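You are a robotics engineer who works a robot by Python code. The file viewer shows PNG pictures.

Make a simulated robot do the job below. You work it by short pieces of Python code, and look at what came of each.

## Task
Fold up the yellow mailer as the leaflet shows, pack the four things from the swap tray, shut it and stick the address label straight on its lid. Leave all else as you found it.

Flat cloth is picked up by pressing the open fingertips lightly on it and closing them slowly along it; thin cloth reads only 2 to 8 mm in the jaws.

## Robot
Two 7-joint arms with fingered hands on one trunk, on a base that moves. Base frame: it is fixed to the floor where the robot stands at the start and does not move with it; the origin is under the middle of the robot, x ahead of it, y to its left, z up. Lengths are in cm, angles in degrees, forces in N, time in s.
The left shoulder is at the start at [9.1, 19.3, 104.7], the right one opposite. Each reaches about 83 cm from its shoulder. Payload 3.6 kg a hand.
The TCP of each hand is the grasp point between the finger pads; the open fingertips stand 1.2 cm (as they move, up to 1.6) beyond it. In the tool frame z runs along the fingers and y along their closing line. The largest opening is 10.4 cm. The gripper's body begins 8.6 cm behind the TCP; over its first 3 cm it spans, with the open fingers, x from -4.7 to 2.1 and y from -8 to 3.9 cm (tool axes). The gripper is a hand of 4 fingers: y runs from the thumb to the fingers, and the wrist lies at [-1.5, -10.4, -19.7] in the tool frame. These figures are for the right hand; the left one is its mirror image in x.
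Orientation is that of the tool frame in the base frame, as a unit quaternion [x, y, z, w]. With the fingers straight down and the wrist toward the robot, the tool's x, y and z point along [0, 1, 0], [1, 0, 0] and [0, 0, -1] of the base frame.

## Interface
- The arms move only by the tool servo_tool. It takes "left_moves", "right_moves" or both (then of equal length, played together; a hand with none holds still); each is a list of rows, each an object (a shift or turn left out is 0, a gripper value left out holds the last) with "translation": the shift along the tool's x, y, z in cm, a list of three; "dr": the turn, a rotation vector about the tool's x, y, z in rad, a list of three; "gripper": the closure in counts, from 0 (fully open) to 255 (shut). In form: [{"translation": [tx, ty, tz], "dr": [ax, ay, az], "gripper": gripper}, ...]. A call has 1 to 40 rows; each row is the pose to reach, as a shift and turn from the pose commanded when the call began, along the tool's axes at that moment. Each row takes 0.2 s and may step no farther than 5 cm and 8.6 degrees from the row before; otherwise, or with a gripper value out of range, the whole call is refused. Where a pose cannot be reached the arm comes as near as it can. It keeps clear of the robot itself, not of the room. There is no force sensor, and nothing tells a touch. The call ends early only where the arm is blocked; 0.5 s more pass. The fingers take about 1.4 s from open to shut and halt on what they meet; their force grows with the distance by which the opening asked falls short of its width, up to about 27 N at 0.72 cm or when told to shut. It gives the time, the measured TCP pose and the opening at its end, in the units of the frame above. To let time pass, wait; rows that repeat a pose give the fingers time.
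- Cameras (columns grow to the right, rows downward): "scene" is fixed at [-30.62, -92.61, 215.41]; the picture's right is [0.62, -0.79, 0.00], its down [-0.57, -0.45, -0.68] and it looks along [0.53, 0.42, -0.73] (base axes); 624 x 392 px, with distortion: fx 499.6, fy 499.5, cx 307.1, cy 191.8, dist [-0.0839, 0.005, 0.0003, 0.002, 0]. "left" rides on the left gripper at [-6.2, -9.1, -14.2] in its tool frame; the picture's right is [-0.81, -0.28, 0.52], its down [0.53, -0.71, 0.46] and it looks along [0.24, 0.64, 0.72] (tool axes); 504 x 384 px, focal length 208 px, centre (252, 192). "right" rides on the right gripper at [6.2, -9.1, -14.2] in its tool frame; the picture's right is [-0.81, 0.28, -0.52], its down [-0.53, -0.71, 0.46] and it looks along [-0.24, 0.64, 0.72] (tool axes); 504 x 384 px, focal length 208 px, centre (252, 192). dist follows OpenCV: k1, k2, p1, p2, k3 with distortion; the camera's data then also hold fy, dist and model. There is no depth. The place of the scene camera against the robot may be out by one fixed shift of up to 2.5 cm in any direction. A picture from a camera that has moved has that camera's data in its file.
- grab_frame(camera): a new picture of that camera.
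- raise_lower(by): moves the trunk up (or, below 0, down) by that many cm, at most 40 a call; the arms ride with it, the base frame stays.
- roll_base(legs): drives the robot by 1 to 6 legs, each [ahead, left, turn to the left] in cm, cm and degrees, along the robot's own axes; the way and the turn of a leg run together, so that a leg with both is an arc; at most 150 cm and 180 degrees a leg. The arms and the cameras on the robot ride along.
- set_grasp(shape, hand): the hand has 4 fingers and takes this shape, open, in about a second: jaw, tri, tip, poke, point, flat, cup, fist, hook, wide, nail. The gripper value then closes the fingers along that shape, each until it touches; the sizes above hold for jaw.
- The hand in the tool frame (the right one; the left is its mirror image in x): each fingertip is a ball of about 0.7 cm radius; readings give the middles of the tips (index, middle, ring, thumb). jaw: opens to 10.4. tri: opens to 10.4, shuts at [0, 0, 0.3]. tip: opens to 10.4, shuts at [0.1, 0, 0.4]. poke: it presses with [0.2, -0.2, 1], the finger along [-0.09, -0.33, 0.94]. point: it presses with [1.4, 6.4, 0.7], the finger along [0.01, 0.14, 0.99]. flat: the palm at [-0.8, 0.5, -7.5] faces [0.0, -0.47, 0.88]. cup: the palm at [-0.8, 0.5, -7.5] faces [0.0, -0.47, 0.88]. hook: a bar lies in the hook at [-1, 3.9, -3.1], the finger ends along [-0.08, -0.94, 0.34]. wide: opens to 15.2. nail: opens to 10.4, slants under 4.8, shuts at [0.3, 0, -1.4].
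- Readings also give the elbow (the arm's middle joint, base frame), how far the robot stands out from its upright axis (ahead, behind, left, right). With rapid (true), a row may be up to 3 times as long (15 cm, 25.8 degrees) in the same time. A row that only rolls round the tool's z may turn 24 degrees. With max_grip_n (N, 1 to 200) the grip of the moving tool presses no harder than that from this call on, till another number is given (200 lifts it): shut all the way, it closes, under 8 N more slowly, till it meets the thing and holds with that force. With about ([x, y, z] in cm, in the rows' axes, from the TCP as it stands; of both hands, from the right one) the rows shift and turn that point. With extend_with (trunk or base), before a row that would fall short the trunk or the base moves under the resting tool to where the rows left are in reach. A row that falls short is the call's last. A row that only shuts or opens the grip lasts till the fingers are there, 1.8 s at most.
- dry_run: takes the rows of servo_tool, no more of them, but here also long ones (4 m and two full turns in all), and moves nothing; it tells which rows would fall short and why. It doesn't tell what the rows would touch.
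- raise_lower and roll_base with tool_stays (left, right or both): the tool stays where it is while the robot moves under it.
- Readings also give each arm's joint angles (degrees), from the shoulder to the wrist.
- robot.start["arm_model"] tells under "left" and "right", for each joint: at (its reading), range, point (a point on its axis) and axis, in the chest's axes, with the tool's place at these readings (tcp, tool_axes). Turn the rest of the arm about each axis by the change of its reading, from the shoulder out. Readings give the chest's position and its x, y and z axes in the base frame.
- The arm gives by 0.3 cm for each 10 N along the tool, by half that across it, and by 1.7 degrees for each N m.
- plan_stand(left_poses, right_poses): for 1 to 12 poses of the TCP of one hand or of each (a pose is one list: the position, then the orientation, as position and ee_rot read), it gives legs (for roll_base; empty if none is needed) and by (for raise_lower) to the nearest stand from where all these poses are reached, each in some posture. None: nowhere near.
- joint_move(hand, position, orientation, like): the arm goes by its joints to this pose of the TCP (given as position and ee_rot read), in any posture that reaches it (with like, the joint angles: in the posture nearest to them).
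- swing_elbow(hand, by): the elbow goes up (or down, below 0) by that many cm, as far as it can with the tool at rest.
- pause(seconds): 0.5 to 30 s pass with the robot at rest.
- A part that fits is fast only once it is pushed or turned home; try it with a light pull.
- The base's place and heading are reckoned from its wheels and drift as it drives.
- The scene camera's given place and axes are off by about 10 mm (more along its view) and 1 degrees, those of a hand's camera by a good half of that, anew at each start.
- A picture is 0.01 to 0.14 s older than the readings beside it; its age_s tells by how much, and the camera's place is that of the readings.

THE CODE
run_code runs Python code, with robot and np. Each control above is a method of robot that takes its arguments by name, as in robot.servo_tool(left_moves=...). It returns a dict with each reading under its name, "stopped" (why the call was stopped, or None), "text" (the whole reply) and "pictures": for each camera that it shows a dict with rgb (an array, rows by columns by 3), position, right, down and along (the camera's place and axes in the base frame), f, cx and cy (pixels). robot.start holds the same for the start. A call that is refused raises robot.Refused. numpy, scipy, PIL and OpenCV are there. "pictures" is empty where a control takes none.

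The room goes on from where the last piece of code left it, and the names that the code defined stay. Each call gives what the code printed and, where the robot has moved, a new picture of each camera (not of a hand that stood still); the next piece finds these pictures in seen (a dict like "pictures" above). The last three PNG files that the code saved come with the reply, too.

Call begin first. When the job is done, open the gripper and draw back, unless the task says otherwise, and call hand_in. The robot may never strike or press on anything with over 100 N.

Request:
begin()

```text
The code runs in /workdir/runs/start0.
time: 0.0
left_position: [56.86, 1.28, 108.39]
left_ee_rot: [0.707, 0.707, 0.001, 0.0]
left_gripper_width: 10.38
left_shape: jaw
left_fingertips: [[-0.58, 5.8, 0.29], [1.09, 5.96, 0.41], [2.71, 5.97, -0.01], [-0.04, -5.97, 0.2]]
left_joint angles: [131.3, 12.9, -51.9, 88.6, 55.3, -115.2, 57.3]
left_elbow: [39.44, 24.04, 109.54]
right_position: [28.78, -38.02, 108.96]
right_ee_rot: [0.707, 0.707, 0.0, 0.0]
right_gripper_width: 10.37
right_shape: jaw
right_fingertips: [[0.58, 5.79, 0.34], [-1.14, 5.91, 0.35], [-2.78, 5.95, 0.04], [-0.03, -5.88, 0.33]]
right_joint angles: [-4.3, 82.5, 106.9, 125.2, 106.9, -115.2, 31.2]
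right_elbow: [7.44, -50.62, 104.0]
trunk travel left (down, up): [-27.5, 26.1]
robot x, y, heading: [-0.16, -0.14, -0.2]
stands out: [64.4, 28.8, 31.3, 57.0]
chest position: [7.44, -0.08, 105.96]
chest axes: [[0.8142, 0.0, -0.5806], [0.0, 1.0, 0.0], [0.5806, 0.0, 0.8142]]
at 0 s; pictures: scene, right, left
```

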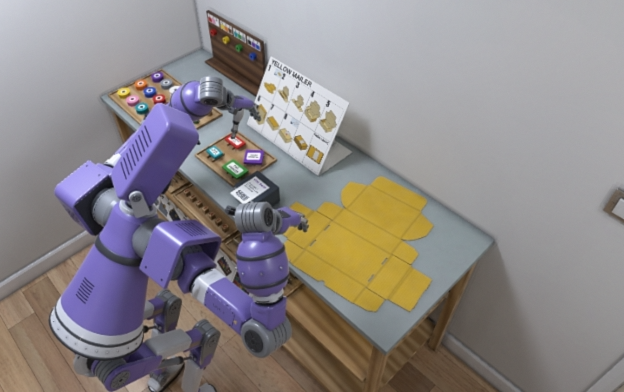

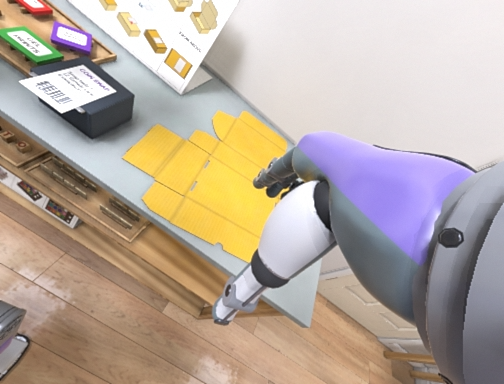

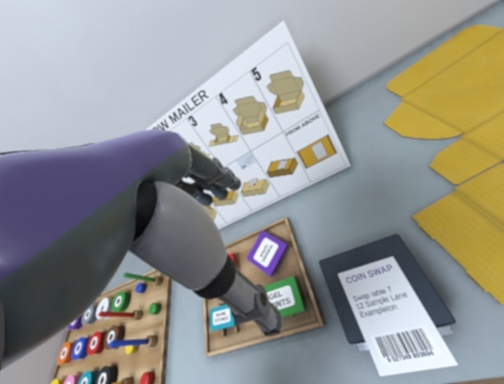

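```python
import numpy as np, cv2, os
from PIL import Image
print(os.getcwd(), os.listdir('.'))
s=robot.start
for k,v in s.items():
    if k not in('pictures','text'): print(k,v)
for c,p in s['pictures'].items():
    print(c,{k:v for k,v in p.items() if k!='rgb'})
def up(rgb,box=None,k=3,name='a.png'):
    im=Image.fromarray(np.asarray(rgb,dtype=np.uint8))
    if box: im=im.crop(box)
    im=im.resize((int(im.width*k),int(im.height*k)),Image.LANCZOS); im.save(name)
up(s['pictures']['scene']['rgb'],(180,0,520,340),4,'a.png')
up(s['pictures']['left']['rgb'],None,3,'b.png')
print([m for m in dir(robot) if not m.startswith('_')])
```

```text
/workdir/runs/start0 ['now.json', '.link', '.new', '.mark', '.shown', 'printed.txt', 'pics']
stopped None
time 0.0
left_position [56.86, 1.28, 108.39]
left_ee_rot [0.707, 0.707, 0.001, 0.0]
left_gripper_width 10.38
left_shape jaw
left_fingertips [[-0.58, 5.8, 0.29], [1.09, 5.96, 0.41], [2.71, 5.97, -0.01], [-0.04, -5.97, 0.2]]
left_joint angles [131.3, 12.9, -51.9, 88.6, 55.3, -115.2, 57.3]
left_elbow [39.44, 24.04, 109.54]
right_position [28.78, -38.02, 108.96]
right_ee_rot [0.707, 0.707, 0.0, 0.0]
right_gripper_width 10.37
right_shape jaw
right_fingertips [[0.58, 5.79, 0.34], [-1.14, 5.91, 0.35], [-2.78, 5.95, 0.04], [-0.03, -5.88, 0.33]]
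right_joint angles [-4.3, 82.5, 106.9, 125.2, 106.9, -115.2, 31.2]
right_elbow [7.44, -50.62, 104.0]
trunk travel left (down, up) [-27.5, 26.1]
robot x, y, heading [-0.16, -0.14, -0.2]
stands out [64.4, 28.8, 31.3, 57.0]
chest position [7.44, -0.08, 105.96]
chest axes [[0.8142, 0.0, -0.5806], [0.0, 1.0, 0.0], [0.5806, 0.0, 0.8142]]
arm_model {'left': {'at': [131.33, 12.85, -51.88, 88.6, 55.32, -115.17, 57.26], 'range': [[-66.0, 170.0], [-23.0, 147.0], [-147.0, 147.0], [2.0, 144.0], [-164.0, 164.0], [-115.0, 115.0], [-172.0, 172.0]], 'point': [[2.0, 12.46, 0.0], [2.0, 19.26, 0.0], [8.85, 21.34, 6.03], [24.04, 23.97, 21.78], [23.81, 17.65, 29.09], [18.75, 2.74, 40.74], [24.0, 2.74, 39.09]], 'axis': [[0.0, -1.0, 0.0], [-0.6604, 0.0, 0.7509], [-0.7321, -0.2225, -0.6438], [0.6227, -0.6019, -0.5001], [0.2582, 0.7613, -0.5948], [-0.2531, -0.5408, -0.8021], [-0.9536, 0.0, 0.301]], 'slides': [False, False, False, False, False, False, False], 'tcp': [38.71, 1.24, 30.74], 'tool_axes': [[0.0, 1.0, 0.0], [0.8143, 0.0, 0.5805], [0.5805, 0.0, -0.8143]]}, 'right': {'at': [-4.34, 82.48, 106.92, 125.22, 106.94, -115.17, 31.25], 'range': [[-66.0, 170.0], [-23.0, 147.0], [-147.0, 147.0], [2.0, 144.0], [-164.0, 164.0], [-115.0, 115.0], [-172.0, 172.0]], 'point': [[2.0, -12.46, 0.0], [2.0, -19.26, 0.0], [1.91, -28.54, -1.22], [1.05, -50.56, -1.25], [-0.93, -48.8, 8.05], [-4.31, -39.61, 25.01], [0.94, -39.61, 23.35]], 'axis': [[0.0, -1.0, 0.0], [-0.9971, 0.0, 0.0757], [-0.0099, -0.9914, -0.1304], [-0.9758, 0.0381, -0.2153], [-0.1727, 0.4696, 0.8658], [0.156, -0.8549, 0.4948], [0.9537, -0.0001, -0.3009]], 'slides': [False, False, False, False, False, False, False], 'tcp': [15.65, -38.11, 15.01], 'tool_axes': [[0.0, 1.0, -0.0001], [0.8142, 0.0, 0.5805], [0.5805, -0.0001, -0.8142]]}}
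scene {'position': array([-30.62, -92.61, 215.41]), 'right': array([ 0.6193, -0.7851,  0.    ]), 'down': array([-0.5749, -0.4535, -0.6811]), 'along': array([ 0.5347,  0.4218, -0.7322]), 'f': 499.6, 'cx': 307.1, 'cy': 191.8, 'fy': 499.5, 'dist': array([-0.0839,  0.005 ,  0.0003,  0.002 ,  0.    ]), 'model': 'radial', 'age_s': 0.09}
right {'position': array([ 20.02, -31.99, 123.11]), 'right': array([ 0.2745, -0.8104,  0.5176]), 'down': array([-0.7129, -0.5328, -0.4561]), 'along': array([ 0.6454, -0.2437, -0.724 ]), 'f': 208.3, 'cx': 252.0, 'cy': 192.0, 'age_s': 0.077}
left {'position': array([ 47.8 ,  -5.08, 122.75]), 'right': array([-0.2746, -0.8112, -0.5163]), 'down': array([-0.7138,  0.5317, -0.4557]), 'along': array([ 0.6443,  0.2435, -0.725 ]), 'f': 208.3, 'cx': 252.0, 'cy': 192.0, 'age_s': 0.092}
['Refused', 'start']
at 0 s; pictures: a.png, b.png
```

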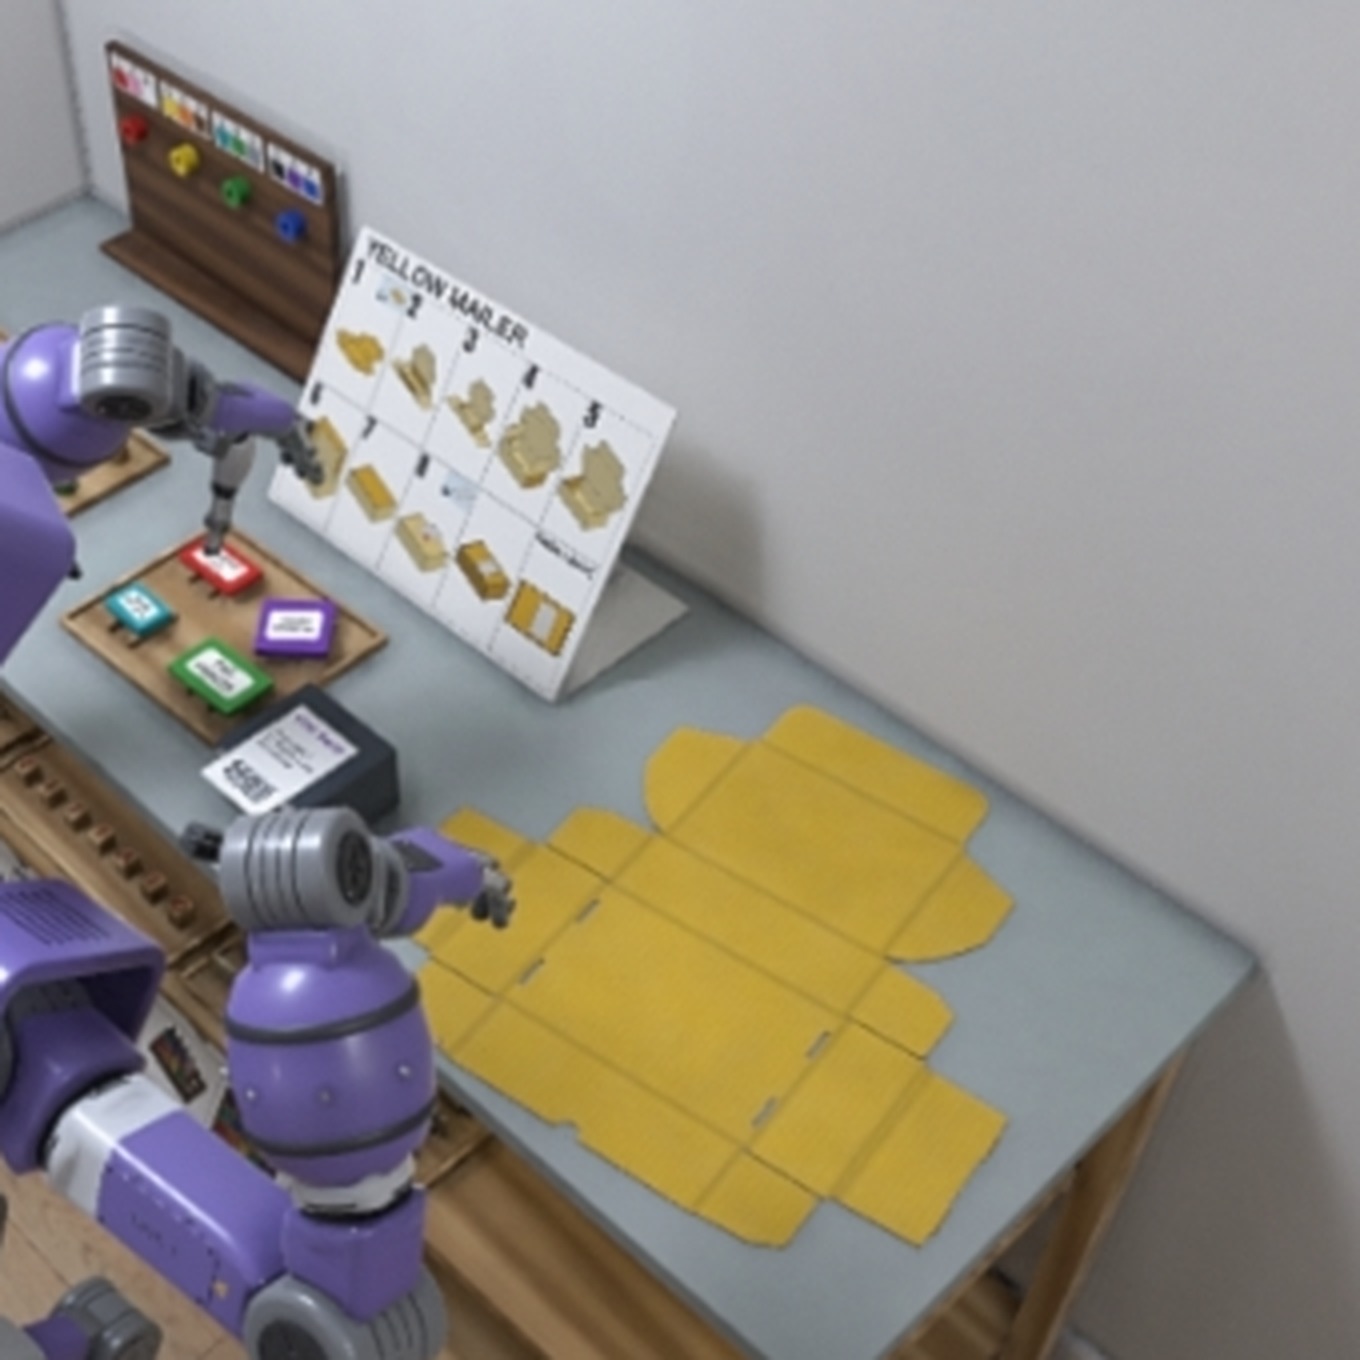

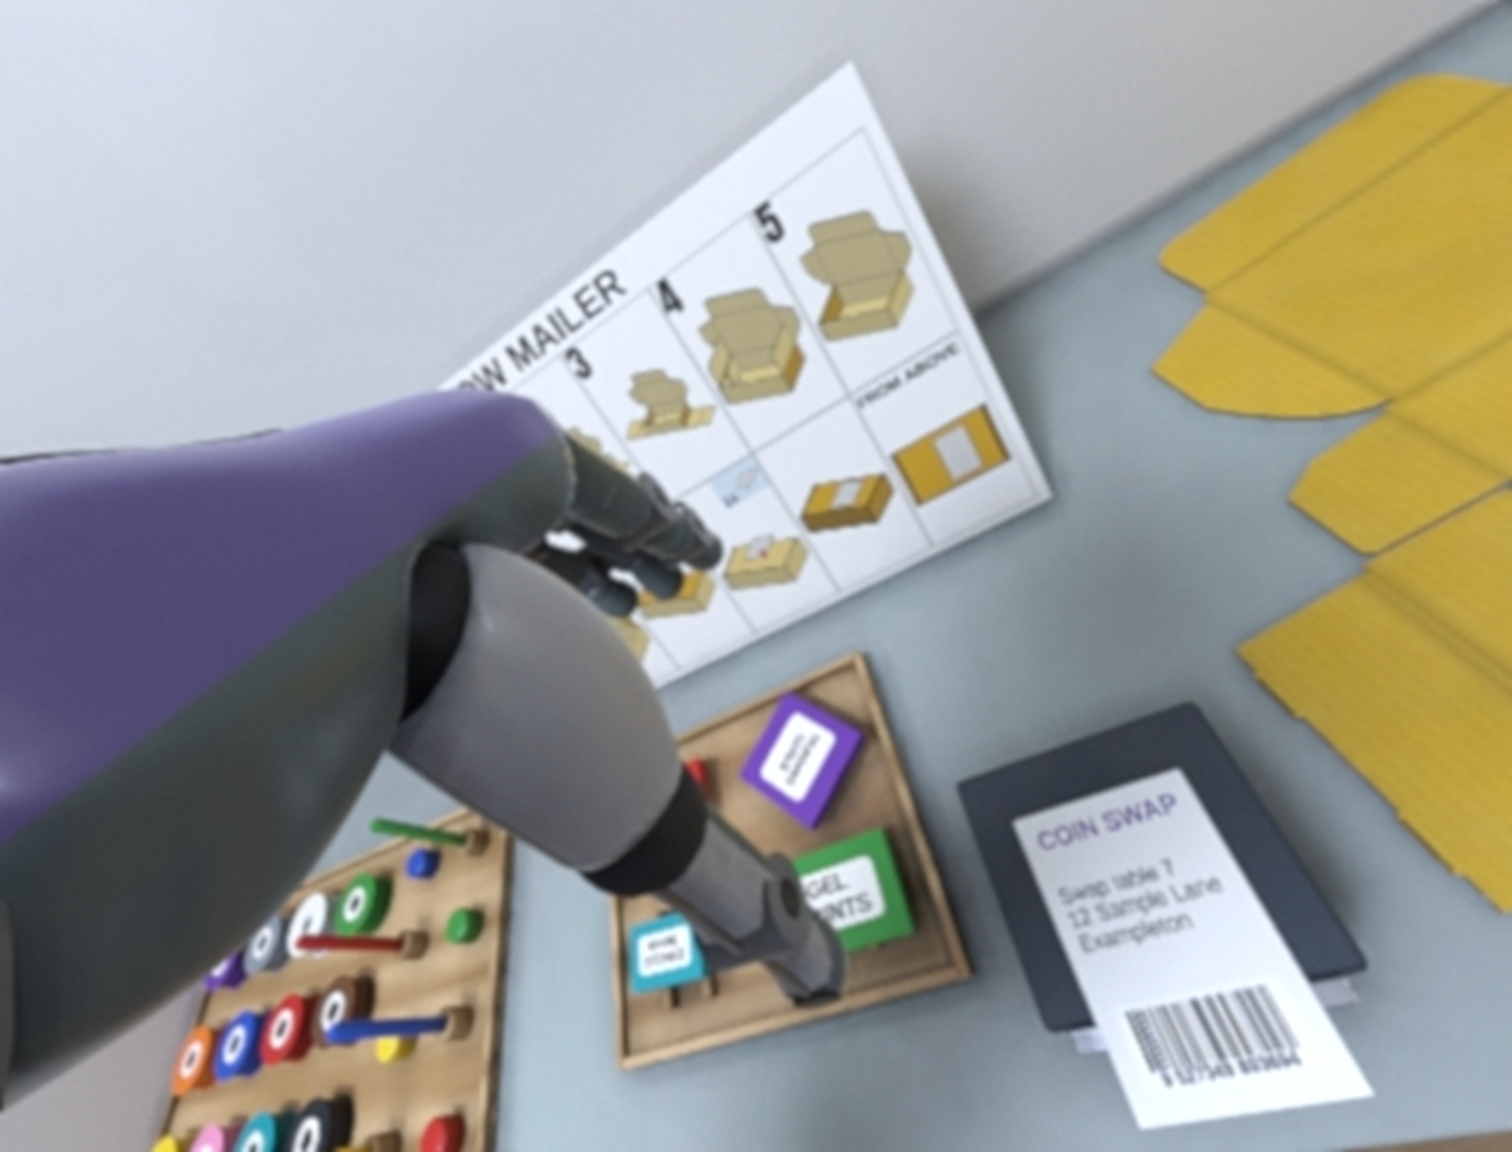

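```python
lib = r'''
import numpy as np, cv2, time
from PIL import Image, ImageDraw
from scipy.spatial.transform import Rotation as R, Slerp
np.set_printoptions(precision=2,suppress=True,linewidth=160)
A=lambda *a: np.array(a[0] if len(a)==1 else a,dtype=float)
def unit(v):
    v=np.asarray(v,float); return v/np.linalg.norm(v)
def up(rgb,box=None,k=3,name='a.png'):
    if isinstance(rgb,dict): rgb=rgb['rgb']
    im=Image.fromarray(np.asarray(rgb,dtype=np.uint8))
    if box: im=im.crop(box)
    im=im.resize((int(im.width*k),int(im.height*k)),Image.LANCZOS); im.save(name)
def Kof(p):
    return np.array([[p['f'],0,p['cx']],[0,p.get('fy',p['f']),p['cy']],[0,0,1.]]), np.array(p.get('dist',np.zeros(5)),float)
def Rc(p): return np.array([p['right'],p['down'],p['along']],float)
def ray(p,uv):
    K,d=Kof(p)
    x=cv2.undistortPoints(np.array([[uv]],float),K,d)[0,0]
    return np.array(p['position'],float), unit(Rc(p).T@np.array([x[0],x[1],1]))
def proj(p,X):
    K,d=Kof(p); X=np.atleast_2d(np.array(X,float))
    Xc=(X-np.array(p['position']))@Rc(p).T
    x=Xc[:,0]/Xc[:,2]; y=Xc[:,1]/Xc[:,2]; r2=x*x+y*y
    k=1+d[0]*r2+d[1]*r2*r2+d[4]*r2**3
    xd=x*k+2*d[2]*x*y+d[3]*(r2+2*x*x); yd=y*k+d[2]*(r2+2*y*y)+2*d[3]*x*y
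    o=np.stack([K[0,0]*xd+K[0,2],K[1,1]*yd+K[1,2]],1)
    o[Xc[:,2]<0.5]=np.nan
    return o
def onz(p,uv,z):
    o,d=ray(p,uv); return o+d*(z-o[2])/d[2]
def onplane(p,uv,P,n):
    o,d=ray(p,uv); n=A(n); return o+d*((A(P)-o)@n)/(d@n)
def tri(obs):
    M=np.zeros((3,3));b=np.zeros(3);rs=[]
    for p,uv in obs:
        o,d=ray(p,uv);P=np.eye(3)-np.outer(d,d);M+=P;b+=P@o;rs.append((o,P))
    X=np.linalg.solve(M,b)
    return X,[round(float(np.linalg.norm(P@(X-o))),2) for o,P in rs]
def warp(p,O,ex,ey,w,h,s=10):
    # image of the plane: O top-left, ex to the right, ey downward
    u,v=np.meshgrid(np.arange(int(w*s))/s,np.arange(int(h*s))/s)
    X=A(O)+u[...,None]*A(ex)+v[...,None]*A(ey)
    q=np.nan_to_num(proj(p,X.reshape(-1,3)),nan=-10).reshape(u.shape+(2,)).astype(np.float32)
    return cv2.remap(np.asarray(p['rgb'],np.uint8),q[...,0],q[...,1],cv2.INTER_CUBIC)
def top(p,z,x0,x1,y0,y1,s=15,name='a.png',grid=5):
    # view from above: up=+x, left=+y
    im=warp(p,(x1,y1,z),(0,-1,0),(-1,0,0),y1-y0,x1-x0,s).copy()
    if grid:
        ov=im.copy()
        for x in np.arange(np.ceil(x0/grid)*grid,x1,grid):
            v=int(round((x1-x)*s)); cv2.line(ov,(0,v),(im.shape[1],v),(0,0,255),1); cv2.putText(im,'%g'%x,(2,v-2),0,0.45,(255,0,0),1);cv2.putText(ov,'%g'%x,(2,v-2),0,0.45,(255,0,0),1)
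        for y in np.arange(np.ceil(y0/grid)*grid,y1,grid):
            u=int(round((y1-y)*s)); cv2.line(ov,(u,0),(u,im.shape[0]),(0,0,255),1); cv2.putText(im,'%g'%y,(u+2,12),0,0.45,(255,0,0),1);cv2.putText(ov,'%g'%y,(u+2,12),0,0.45,(255,0,0),1)
        im=cv2.addWeighted(im,0.7,ov,0.3,0)
    if name: Image.fromarray(im).save(name)
    return im
'''
open('lib.py','w').write(lib); exec(lib)
P0=robot.start['pictures']
S=P0['scene'];L=P0['left'];Rr=P0['right']
up(Rr,(100,80,340,320),6,'a.png')
sc=lambda u,v:(180+u/4-0.375,v/4-0.375)
lc=lambda u,v:(u/3-0.33,v/3-0.33)
for n,a,b in [('leaf BR',sc(555,700),lc(1053,497)),('leaf TR',sc(677,412),lc(851,62)),('tray FR',sc(387,638),lc(864,654)),('tray NL',sc(60,624),lc(620,1067)),('flap',sc(466,808),lc(1236,651)),('ear',sc(682,728),lc(1152,371)),('label',sc(200,771),lc(1141,1129)),('label2',sc(303,704),lc(1013,820))]:
    print(n,tri([(S,a),(L,b)]))
```

```text
leaf BR (array([ 74.86, -14.33,  83.02]), [0.55, 0.55])
leaf TR (array([ 90.2 , -16.09, 107.97]), [0.45, 0.45])
tray FR (array([70.35,  2.24, 84.92]), [0.35, 0.35])
tray NL (array([53.68, 29.37, 83.37]), [0.3, 0.3])
flap (array([ 59.94, -15.96,  82.61]), [0.22, 0.22])
ear (array([ 80.16, -25.28,  82.1 ]), [0.4, 0.4])
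label (array([44.18, -0.09, 90.35]), [0.22, 0.22])
label2 (array([55.13, -1.73, 90.85]), [0.06, 0.06])
at 0 s; pictures: a.png
```

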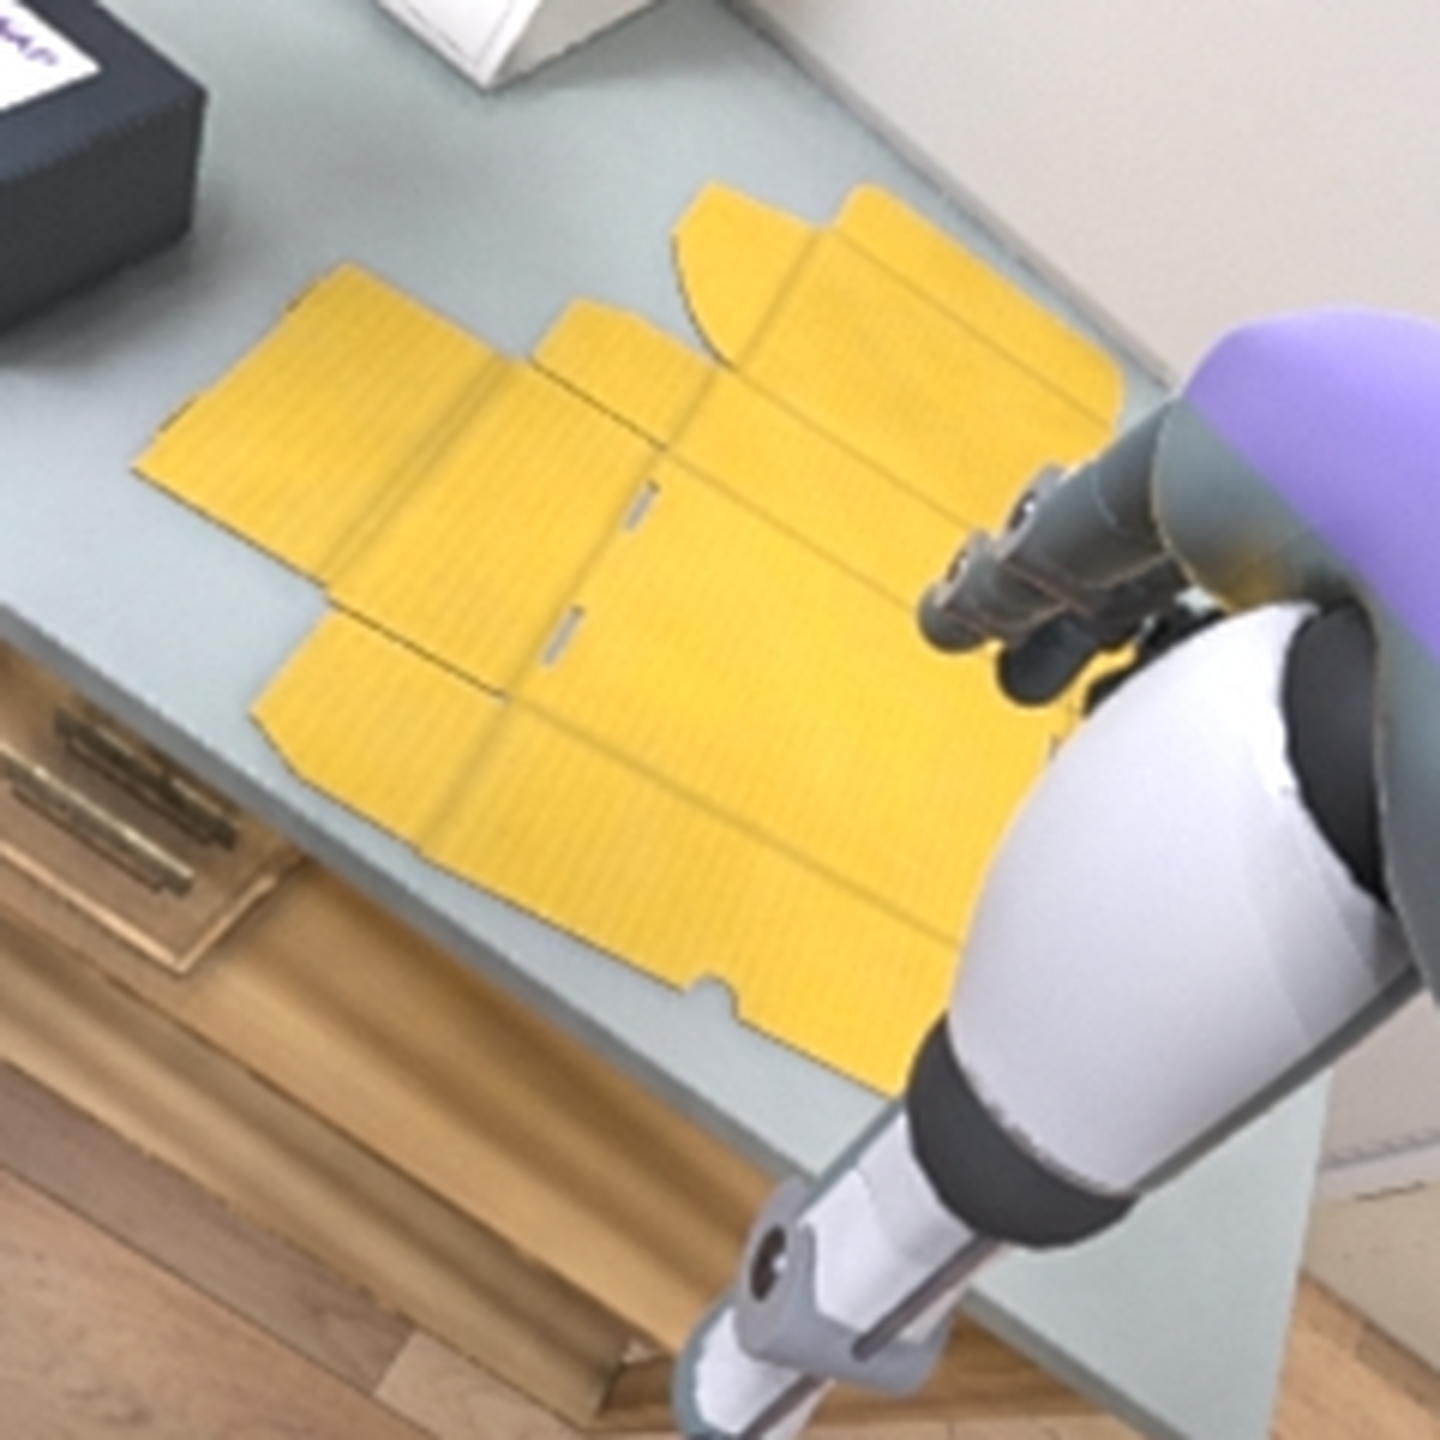

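```python
top(S,82.5,30,100,-90,40,11,'a.png')
top(Rr,82.5,30,100,-90,10,13,'b.png')
rc=lambda u,v:(100+u/6-0.417,80+v/6-0.417)
for n,a,b in [('leaf BR',rc(484,90),lc(1053,497)),('flap',rc(348,262),lc(1236,651)),('ear',rc(712,182),lc(1152,371)),('tab',rc(578,297),lc(1288,497)),('lidc',rc(822,230),lc(1207,293))]:
    print(n,tri([(Rr,a),(L,b)]))
```

```text
leaf BR (array([ 75.56, -14.48,  80.31]), [0.47, 0.47])
flap (array([ 60.22, -16.28,  80.4 ]), [0.23, 0.23])
ear (array([ 80.43, -25.55,  80.53]), [0.42, 0.42])
tab (array([ 66.55, -24.28,  80.68]), [0.43, 0.43])
lidc (array([ 83.41, -31.92,  80.64]), [0.77, 0.77])
at 0 s; pictures: a.png, b.png
```

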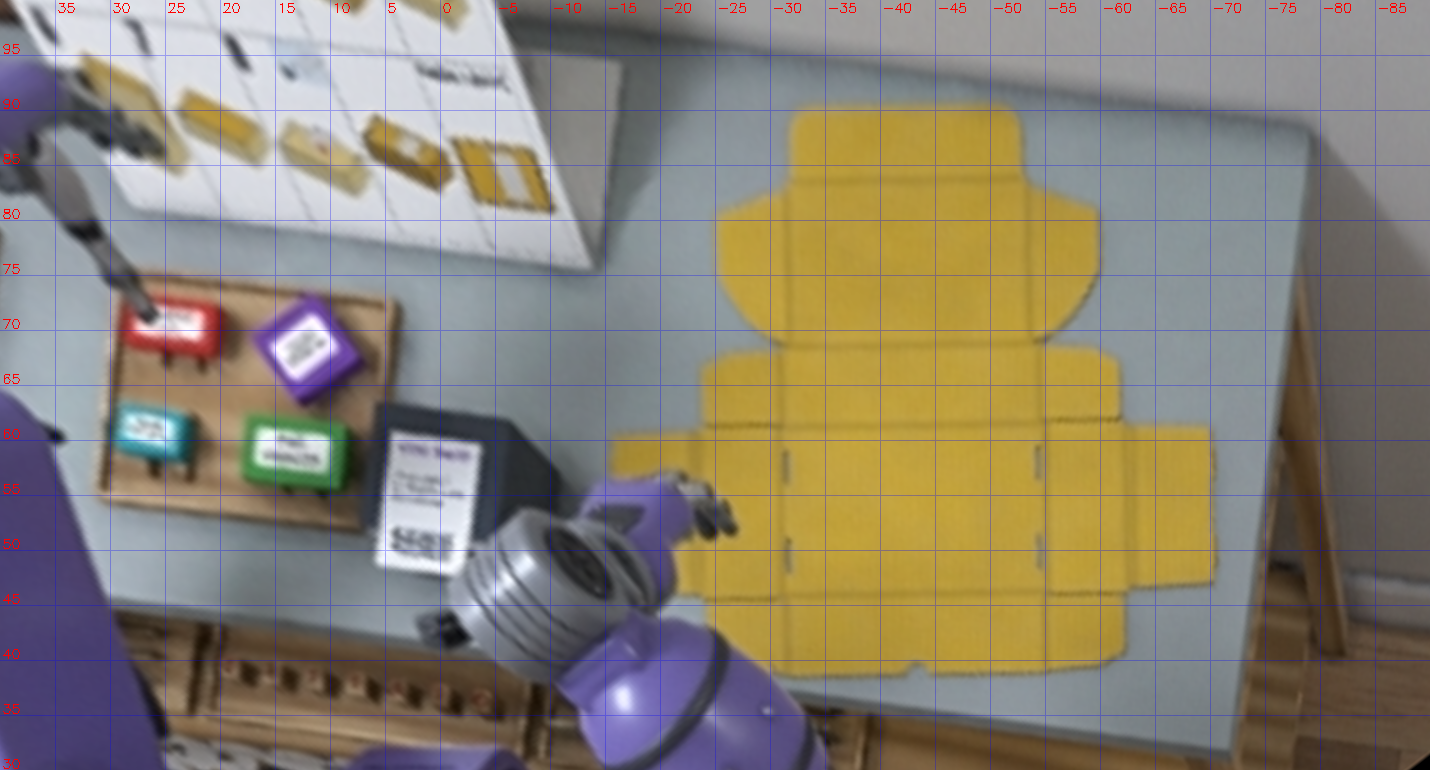

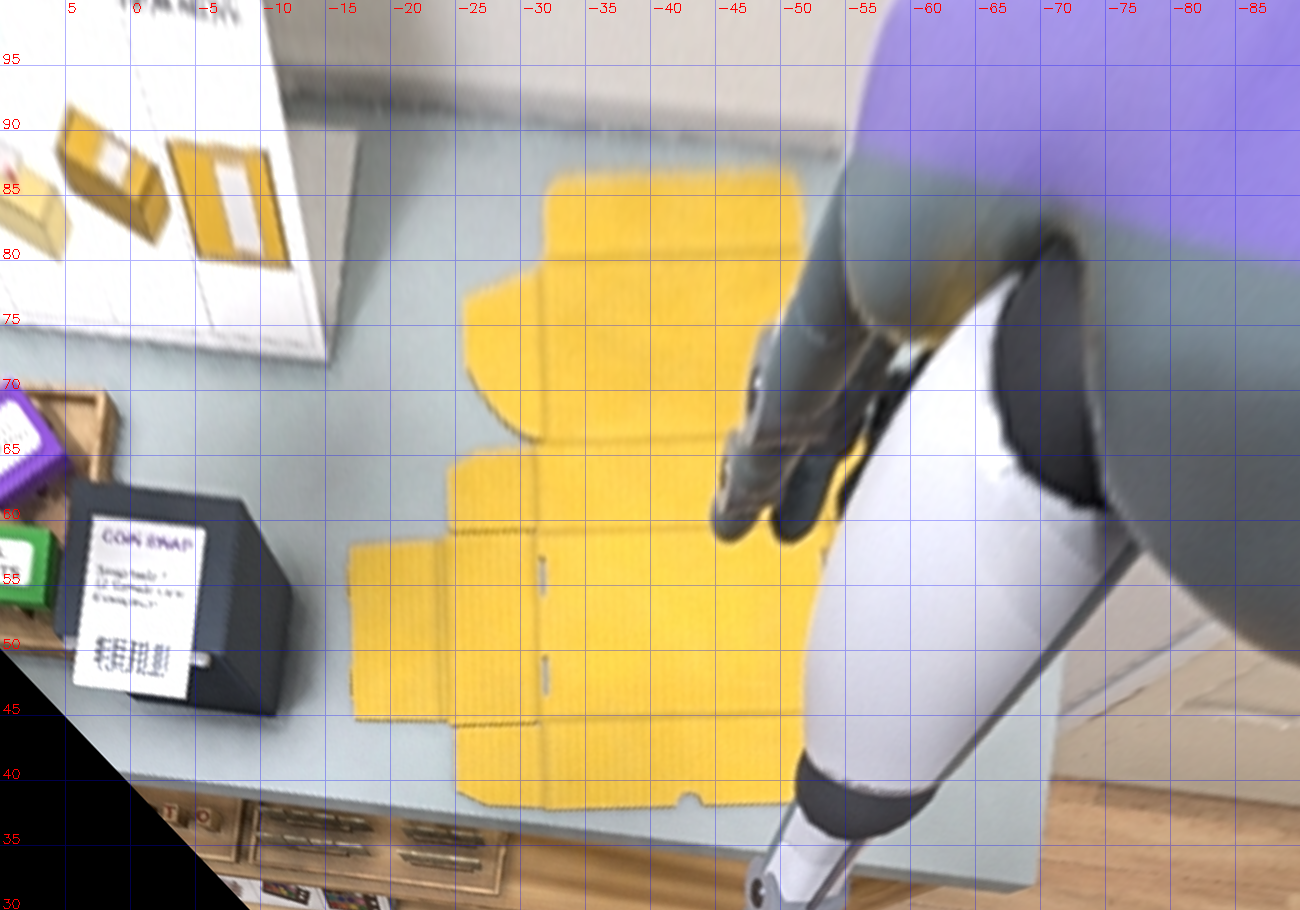

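```python
lib2 = r'''
ST={}; CMD={}; PICS=[]; LAST={}
def upd(r):
    for k,v in r.items():
        if k not in ('pictures','text'): ST[k]=v
    for c,p in r.get('pictures',{}).items(): LAST[c]=p
    return r
def meas(h): return A(ST[h+'_position']), R.from_quat(ST[h+'_ee_rot'])
def sync(h=None):
    for k in ([h] if h else ['left','right']): CMD[k]=meas(k)
RD=R.from_matrix(np.array([[0,1,0],[1,0,0],[0,0,-1.]]).T)
def rx(a): return R.from_euler('x',a,degrees=True)
def ry(a): return R.from_euler('y',a,degrees=True)
def rz(a): return R.from_euler('z',a,degrees=True)
def frame(z,y):
    z=unit(z); y=A(y); y=unit(y-z*(y@z)); return R.from_matrix(np.array([np.cross(y,z),y,z]).T)
def status(hs=('left','right')):
    for h in hs:
        p,r=meas(h); c=CMD[h]
        print(h,'pos',p,'err',p-c[0],'roterr',np.degrees((r*c[1].inv()).as_rotvec()),'w',ST[h+'_gripper_width'],'q',ST[h+'_joint angles'])
    print('t',ST['time'],'stopped',ST['stopped'])
def interp(start,wps,step,astep):
    out=[];p0,r0=start
    for w in wps:
        p1=A(w[0]) if w[0] is not None else p0; r1=w[1] if w[1] is not None else r0
        g=w[2] if len(w)>2 else None
        n=max(1,int(np.ceil(np.linalg.norm(p1-p0)/step-1e-6)),int(np.ceil(np.degrees((r1*r0.inv()).magnitude())/astep-1e-6)))
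        rv=(r1*r0.inv()).as_rotvec()
        for i in range(1,n+1):
            out.append((p0+(p1-p0)*i/n,R.from_rotvec(rv*i/n)*r0,g))
        p0,r0=p1,r1
    return out
def torows(h,poses):
    p0,r0=CMD[h];rows=[]
    for w in poses:
        d={'translation':[float(x) for x in r0.inv().apply(w[0]-p0)],'dr':[float(x) for x in (r0.inv()*w[1]).as_rotvec()]}
        if len(w)>2 and w[2] is not None: d['gripper']=int(round(w[2]))
        rows.append(d)
    return rows
def play(left=None,right=None,quiet=False,**kw):
    seq={h:list(s) for h,s in (('left',left),('right',right)) if s}
    n=max(len(s) for s in seq.values())
    for h,s in seq.items():
        while len(s)<n: s.append((s[-1][0],s[-1][1],None))
    for i in range(0,n,40):
        r=upd(robot.servo_tool(**{h+'_moves':torows(h,s[i:i+40]) for h,s in seq.items()},**kw))
        for h,s in seq.items(): CMD[h]=(s[i:i+40][-1][0],s[i:i+40][-1][1])
        if r['stopped']:
            print('STOPPED:',r['stopped']); status(tuple(seq))
            for h in seq: sync(h)
            return False
    if not quiet: status(tuple(seq))
    return True
def go(h,*wps,step=3,astep=6,**kw):
    return play(**{h:interp(CMD[h],wps,step,astep)},**kw)
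def go2(lw,rw,step=3,astep=6,**kw):
    # lists of equal length of waypoints, played in step
    L=[];Rr=[];cl=CMD['left'];cr=CMD['right']
    for a,b in zip(lw,rw):
        n=max(len(interp(cl,[a],step,astep)),len(interp(cr,[b],step,astep)))
        for lst,c,w in ((L,cl,a),(Rr,cr,b)):
            p1=A(w[0]) if w[0] is not None else c[0]; r1=w[1] if w[1] is not None else c[1]
            rv=(r1*c[1].inv()).as_rotvec(); g=w[2] if len(w)>2 else None
            for i in range(1,n+1): lst.append((c[0]+(p1-c[0])*i/n,R.from_rotvec(rv*i/n)*c[1],g))
        cl=L[-1][:2];cr=Rr[-1][:2]
    return play(left=L,right=Rr,**kw)
def dry(h,*wps):
    ps=[];p0,r0=CMD[h]
    for w in wps:
        p0=A(w[0]) if w[0] is not None else p0; r0=w[1] if w[1] is not None else r0; ps.append((p0,r0))
    r=robot.dry_run(**{h+'_moves':torows(h,ps)}); print(r['text']); return r
def grip(h,g,**kw):
    return play(**{h:[(CMD[h][0],CMD[h][1],g)]},**kw)
def shape(h,s):
    return upd(robot.set_grasp(shape=s,hand=h))
def grab(c):
    r=robot.grab_frame(camera=c); upd(r); return r['pictures'][c]
def jmove(h,p,r,like=None):
    kw={} if like is None else {'like':[float(x) for x in like]}
    o=upd(robot.joint_move(hand=h,position=[float(x) for x in p],orientation=[float(x) for x in r.as_quat()],**kw))
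    CMD[h]=(A(p),r)
    if o['stopped']: print('STOPPED',o['stopped']); sync(h)
    status((h,)); return o
def tips(h):
    p,r=meas(h); return p+r.apply(A(ST[h+'_fingertips']))
'''
open('lib2.py','w').write(lib2); exec(lib2)
upd(robot.start); sync()
CMD['left']=(CMD['left'][0],RD);CMD['right']=(CMD['right'][0],RD)
dry('left',((55,25,110),RD))
go('left',((55,25,110),RD))
up(LAST['left'],None,3,'a.png')
```

```text
every row is in reach
left fingertips at the last pose, as now bent (base frame): [[60.8, 24.4, 109.7], [60.9, 26.1, 109.6], [61.0, 27.8, 110.0], [49.1, 25.0, 109.8]]
left pos [ 55.32  24.51 109.94] err [ 0.32 -0.49 -0.06] roterr [ 0.    0.   -0.16] w 10.38 q [141.5, 52.3, -63.0, 97.1, 78.5, -101.2, 40.6]
t 2.1 stopped None
at 2 s; pictures: scene, left, a.png
```

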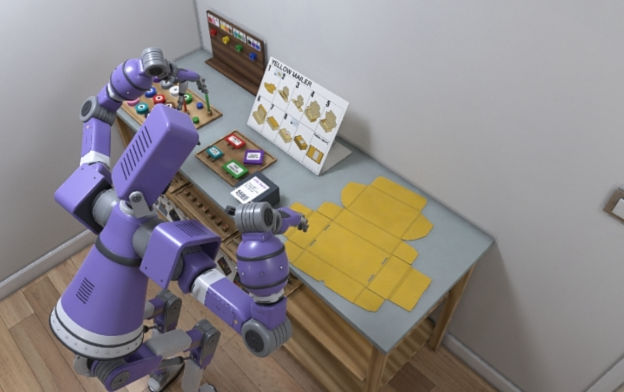

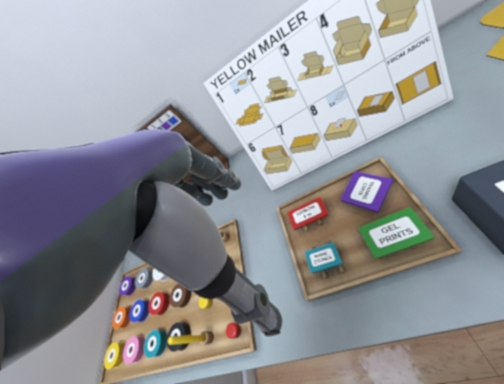

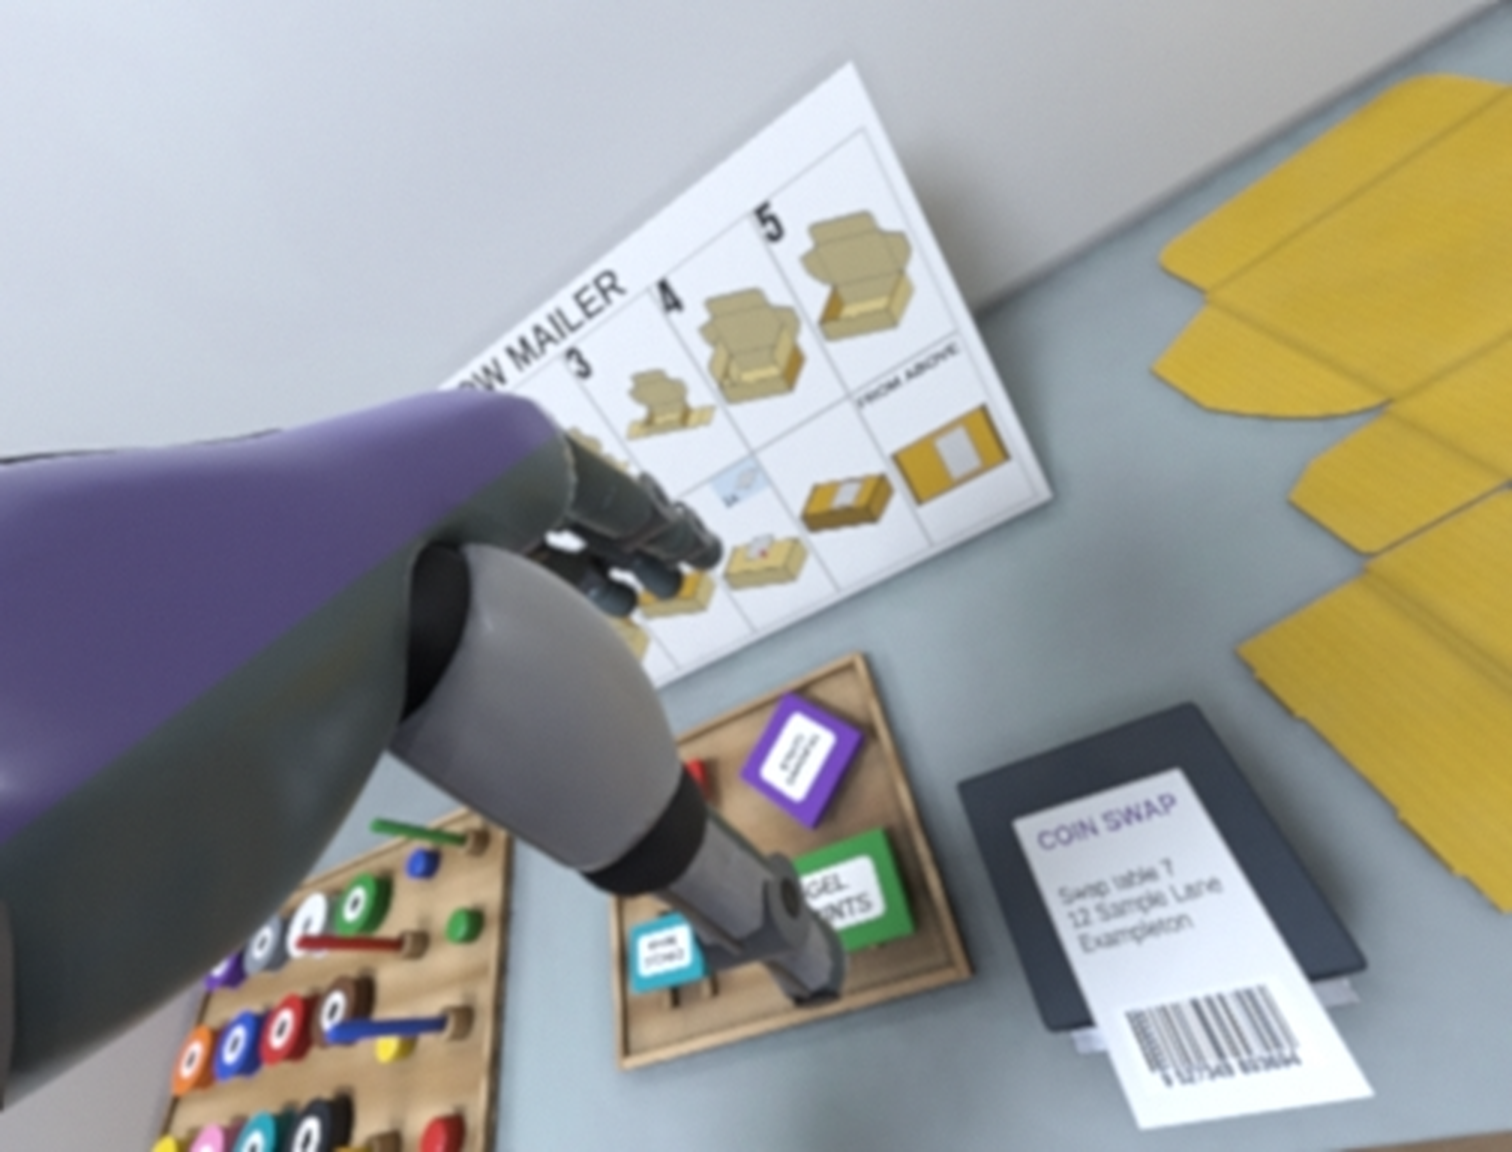

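```python
print({k:v for k,v in ST.items() if k!='arm_model'})
L1=seen['left']
up(L1,(190,0,470,200),5,'a.png')
r=robot.pause(seconds=1); upd(r); status(); print(ST['robot x, y, heading'])
```

```text
{'stopped': None, 'time': 2.1, 'left_position': [55.32, 24.51, 109.94], 'left_ee_rot': [0.708, 0.706, 0.0, 0.0], 'left_gripper_width': 10.38, 'left_shape': 'jaw', 'left_fingertips': [[-0.58, 5.8, 0.29], [1.09, 5.96, 0.41], [2.71, 5.97, -0.01], [-0.04, -5.97, 0.2]], 'left_joint angles': [141.5, 52.3, -63.0, 97.1, 78.5, -101.2, 40.6], 'left_elbow': [29.24, 42.64, 111.63], 'right_position': [28.79, -38.04, 108.94], 'right_ee_rot': [0.707, 0.707, 0.0, 0.0], 'right_gripper_width': 10.37, 'right_shape': 'jaw', 'right_fingertips': [[0.58, 5.79, 0.34], [-1.14, 5.91, 0.35], [-2.78, 5.95, 0.04], [-0.03, -5.88, 0.33]], 'right_joint angles': [-3.0, 82.8, 106.0, 125.0, 107.0, -115.6, 31.4], 'right_elbow': [7.67, -50.49, 104.08], 'trunk travel left (down, up)': [-27.5, 26.1], 'robot x, y, heading': [-0.16, -0.14, -0.2], 'stands out': [62.8, 28.9, 49.9, 57.0], 'chest position': [7.52, 0.0, 105.69], 'chest axes': [[0.8133, 0.0001, -0.5819], [0.0, 1.0, 0.0002], [0.5819, -0.0002, 0.8133]], "left joints allow a turn about the tool's z of": [100.0, -70.0]}
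left pos [ 55.31  24.54 109.95] err [ 0.31 -0.46 -0.05] roterr [ 0.08 -0.08  0.  ] w 10.38 q [141.5, 52.3, -63.1, 97.1, 78.4, -101.3, 40.7]
right pos [ 28.78 -38.02 108.96] err [0. 0. 0.] roterr [0. 0. 0.] w 10.37 q [-3.0, 82.8, 106.0, 125.0, 107.0, -115.6, 31.4]
t 3.1 stopped None
[-0.16, -0.14, -0.2]
at 3 s; pictures: scene, a.png
```

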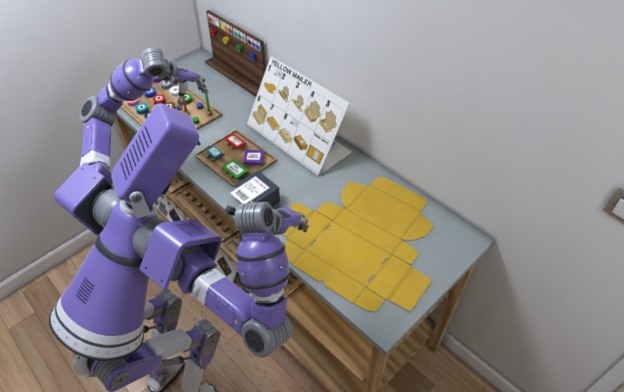

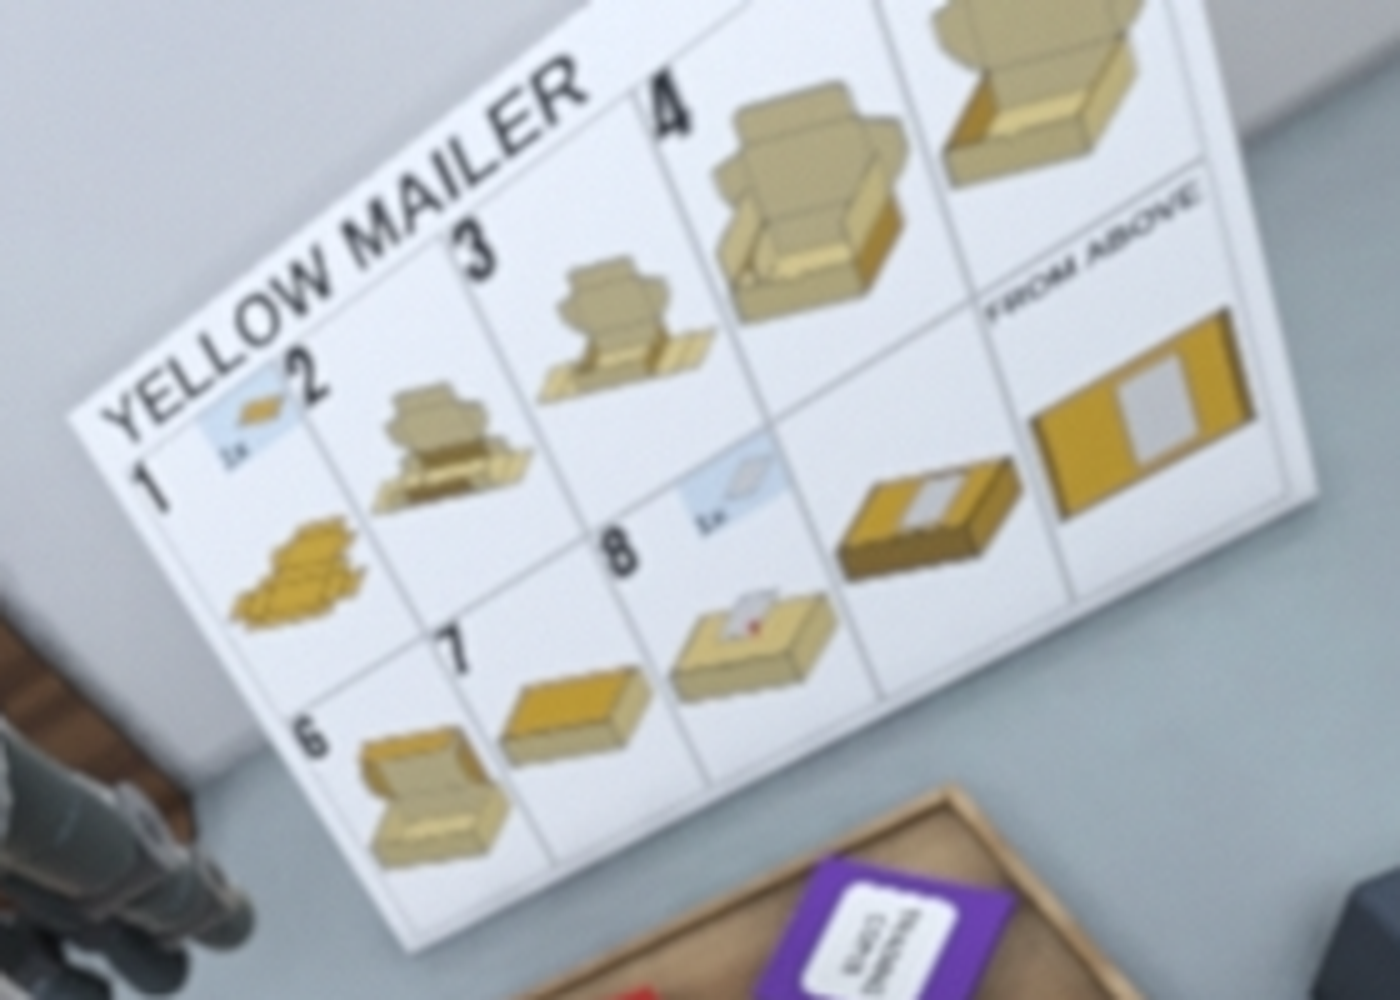

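```python
CMD['left']=(meas('left')[0],RD)
shape('left','fist')
dry('left',((72,29,99),RD),((72,18,97),RD),((71,6,97),RD))
V=[]
for p in [(72,29,99),(73,18,97),(72,6,97)]:
    if not go('left',(p,RD)): break
    V.append(grab('left'))
BRl=A(75.56,-14.48,80.3); exl=unit((-0.12,-0.993,0)); upl=unit(A(0.993,-0.12,0)*0.5+A(0,0,1)*0.866)
for v,n in zip(V,'abc'):
    im=warp(v,BRl-exl*43+upl*31,exl,-upl,44,32,32); Image.fromarray(im).save(n+'.png')
```

```text
every row is in reach
left fingertips at the last pose, as now bent (base frame): [[70.1, 5.8, 102.8], [70.0, 7.3, 102.4], [69.7, 8.9, 102.8], [72.7, 4.2, 99.0]]
left pos [71.65 29.34 99.09] err [-0.35  0.34  0.09] roterr [-0.08  0.24  0.  ] w 9.58 q [130.6, 38.4, -68.9, 58.1, 69.1, -77.6, 17.4]
t 6.7 stopped None
left pos [72.64 18.34 96.95] err [-0.36  0.34 -0.05] roterr [ 0.08 -0.08  0.08] w 9.58 q [129.9, 29.0, -72.3, 61.6, 64.6, -77.4, 31.0]
t 7.9 stopped None
left pos [71.55  6.49 97.15] err [-0.45  0.49  0.15] roterr [ 0.08 -0.08  0.08] w 9.58 q [130.1, 16.2, -73.6, 61.2, 59.8, -80.7, 42.9]
t 9.2 stopped None
at 9 s; pictures: scene, left, a.png, b.png, c.png
```

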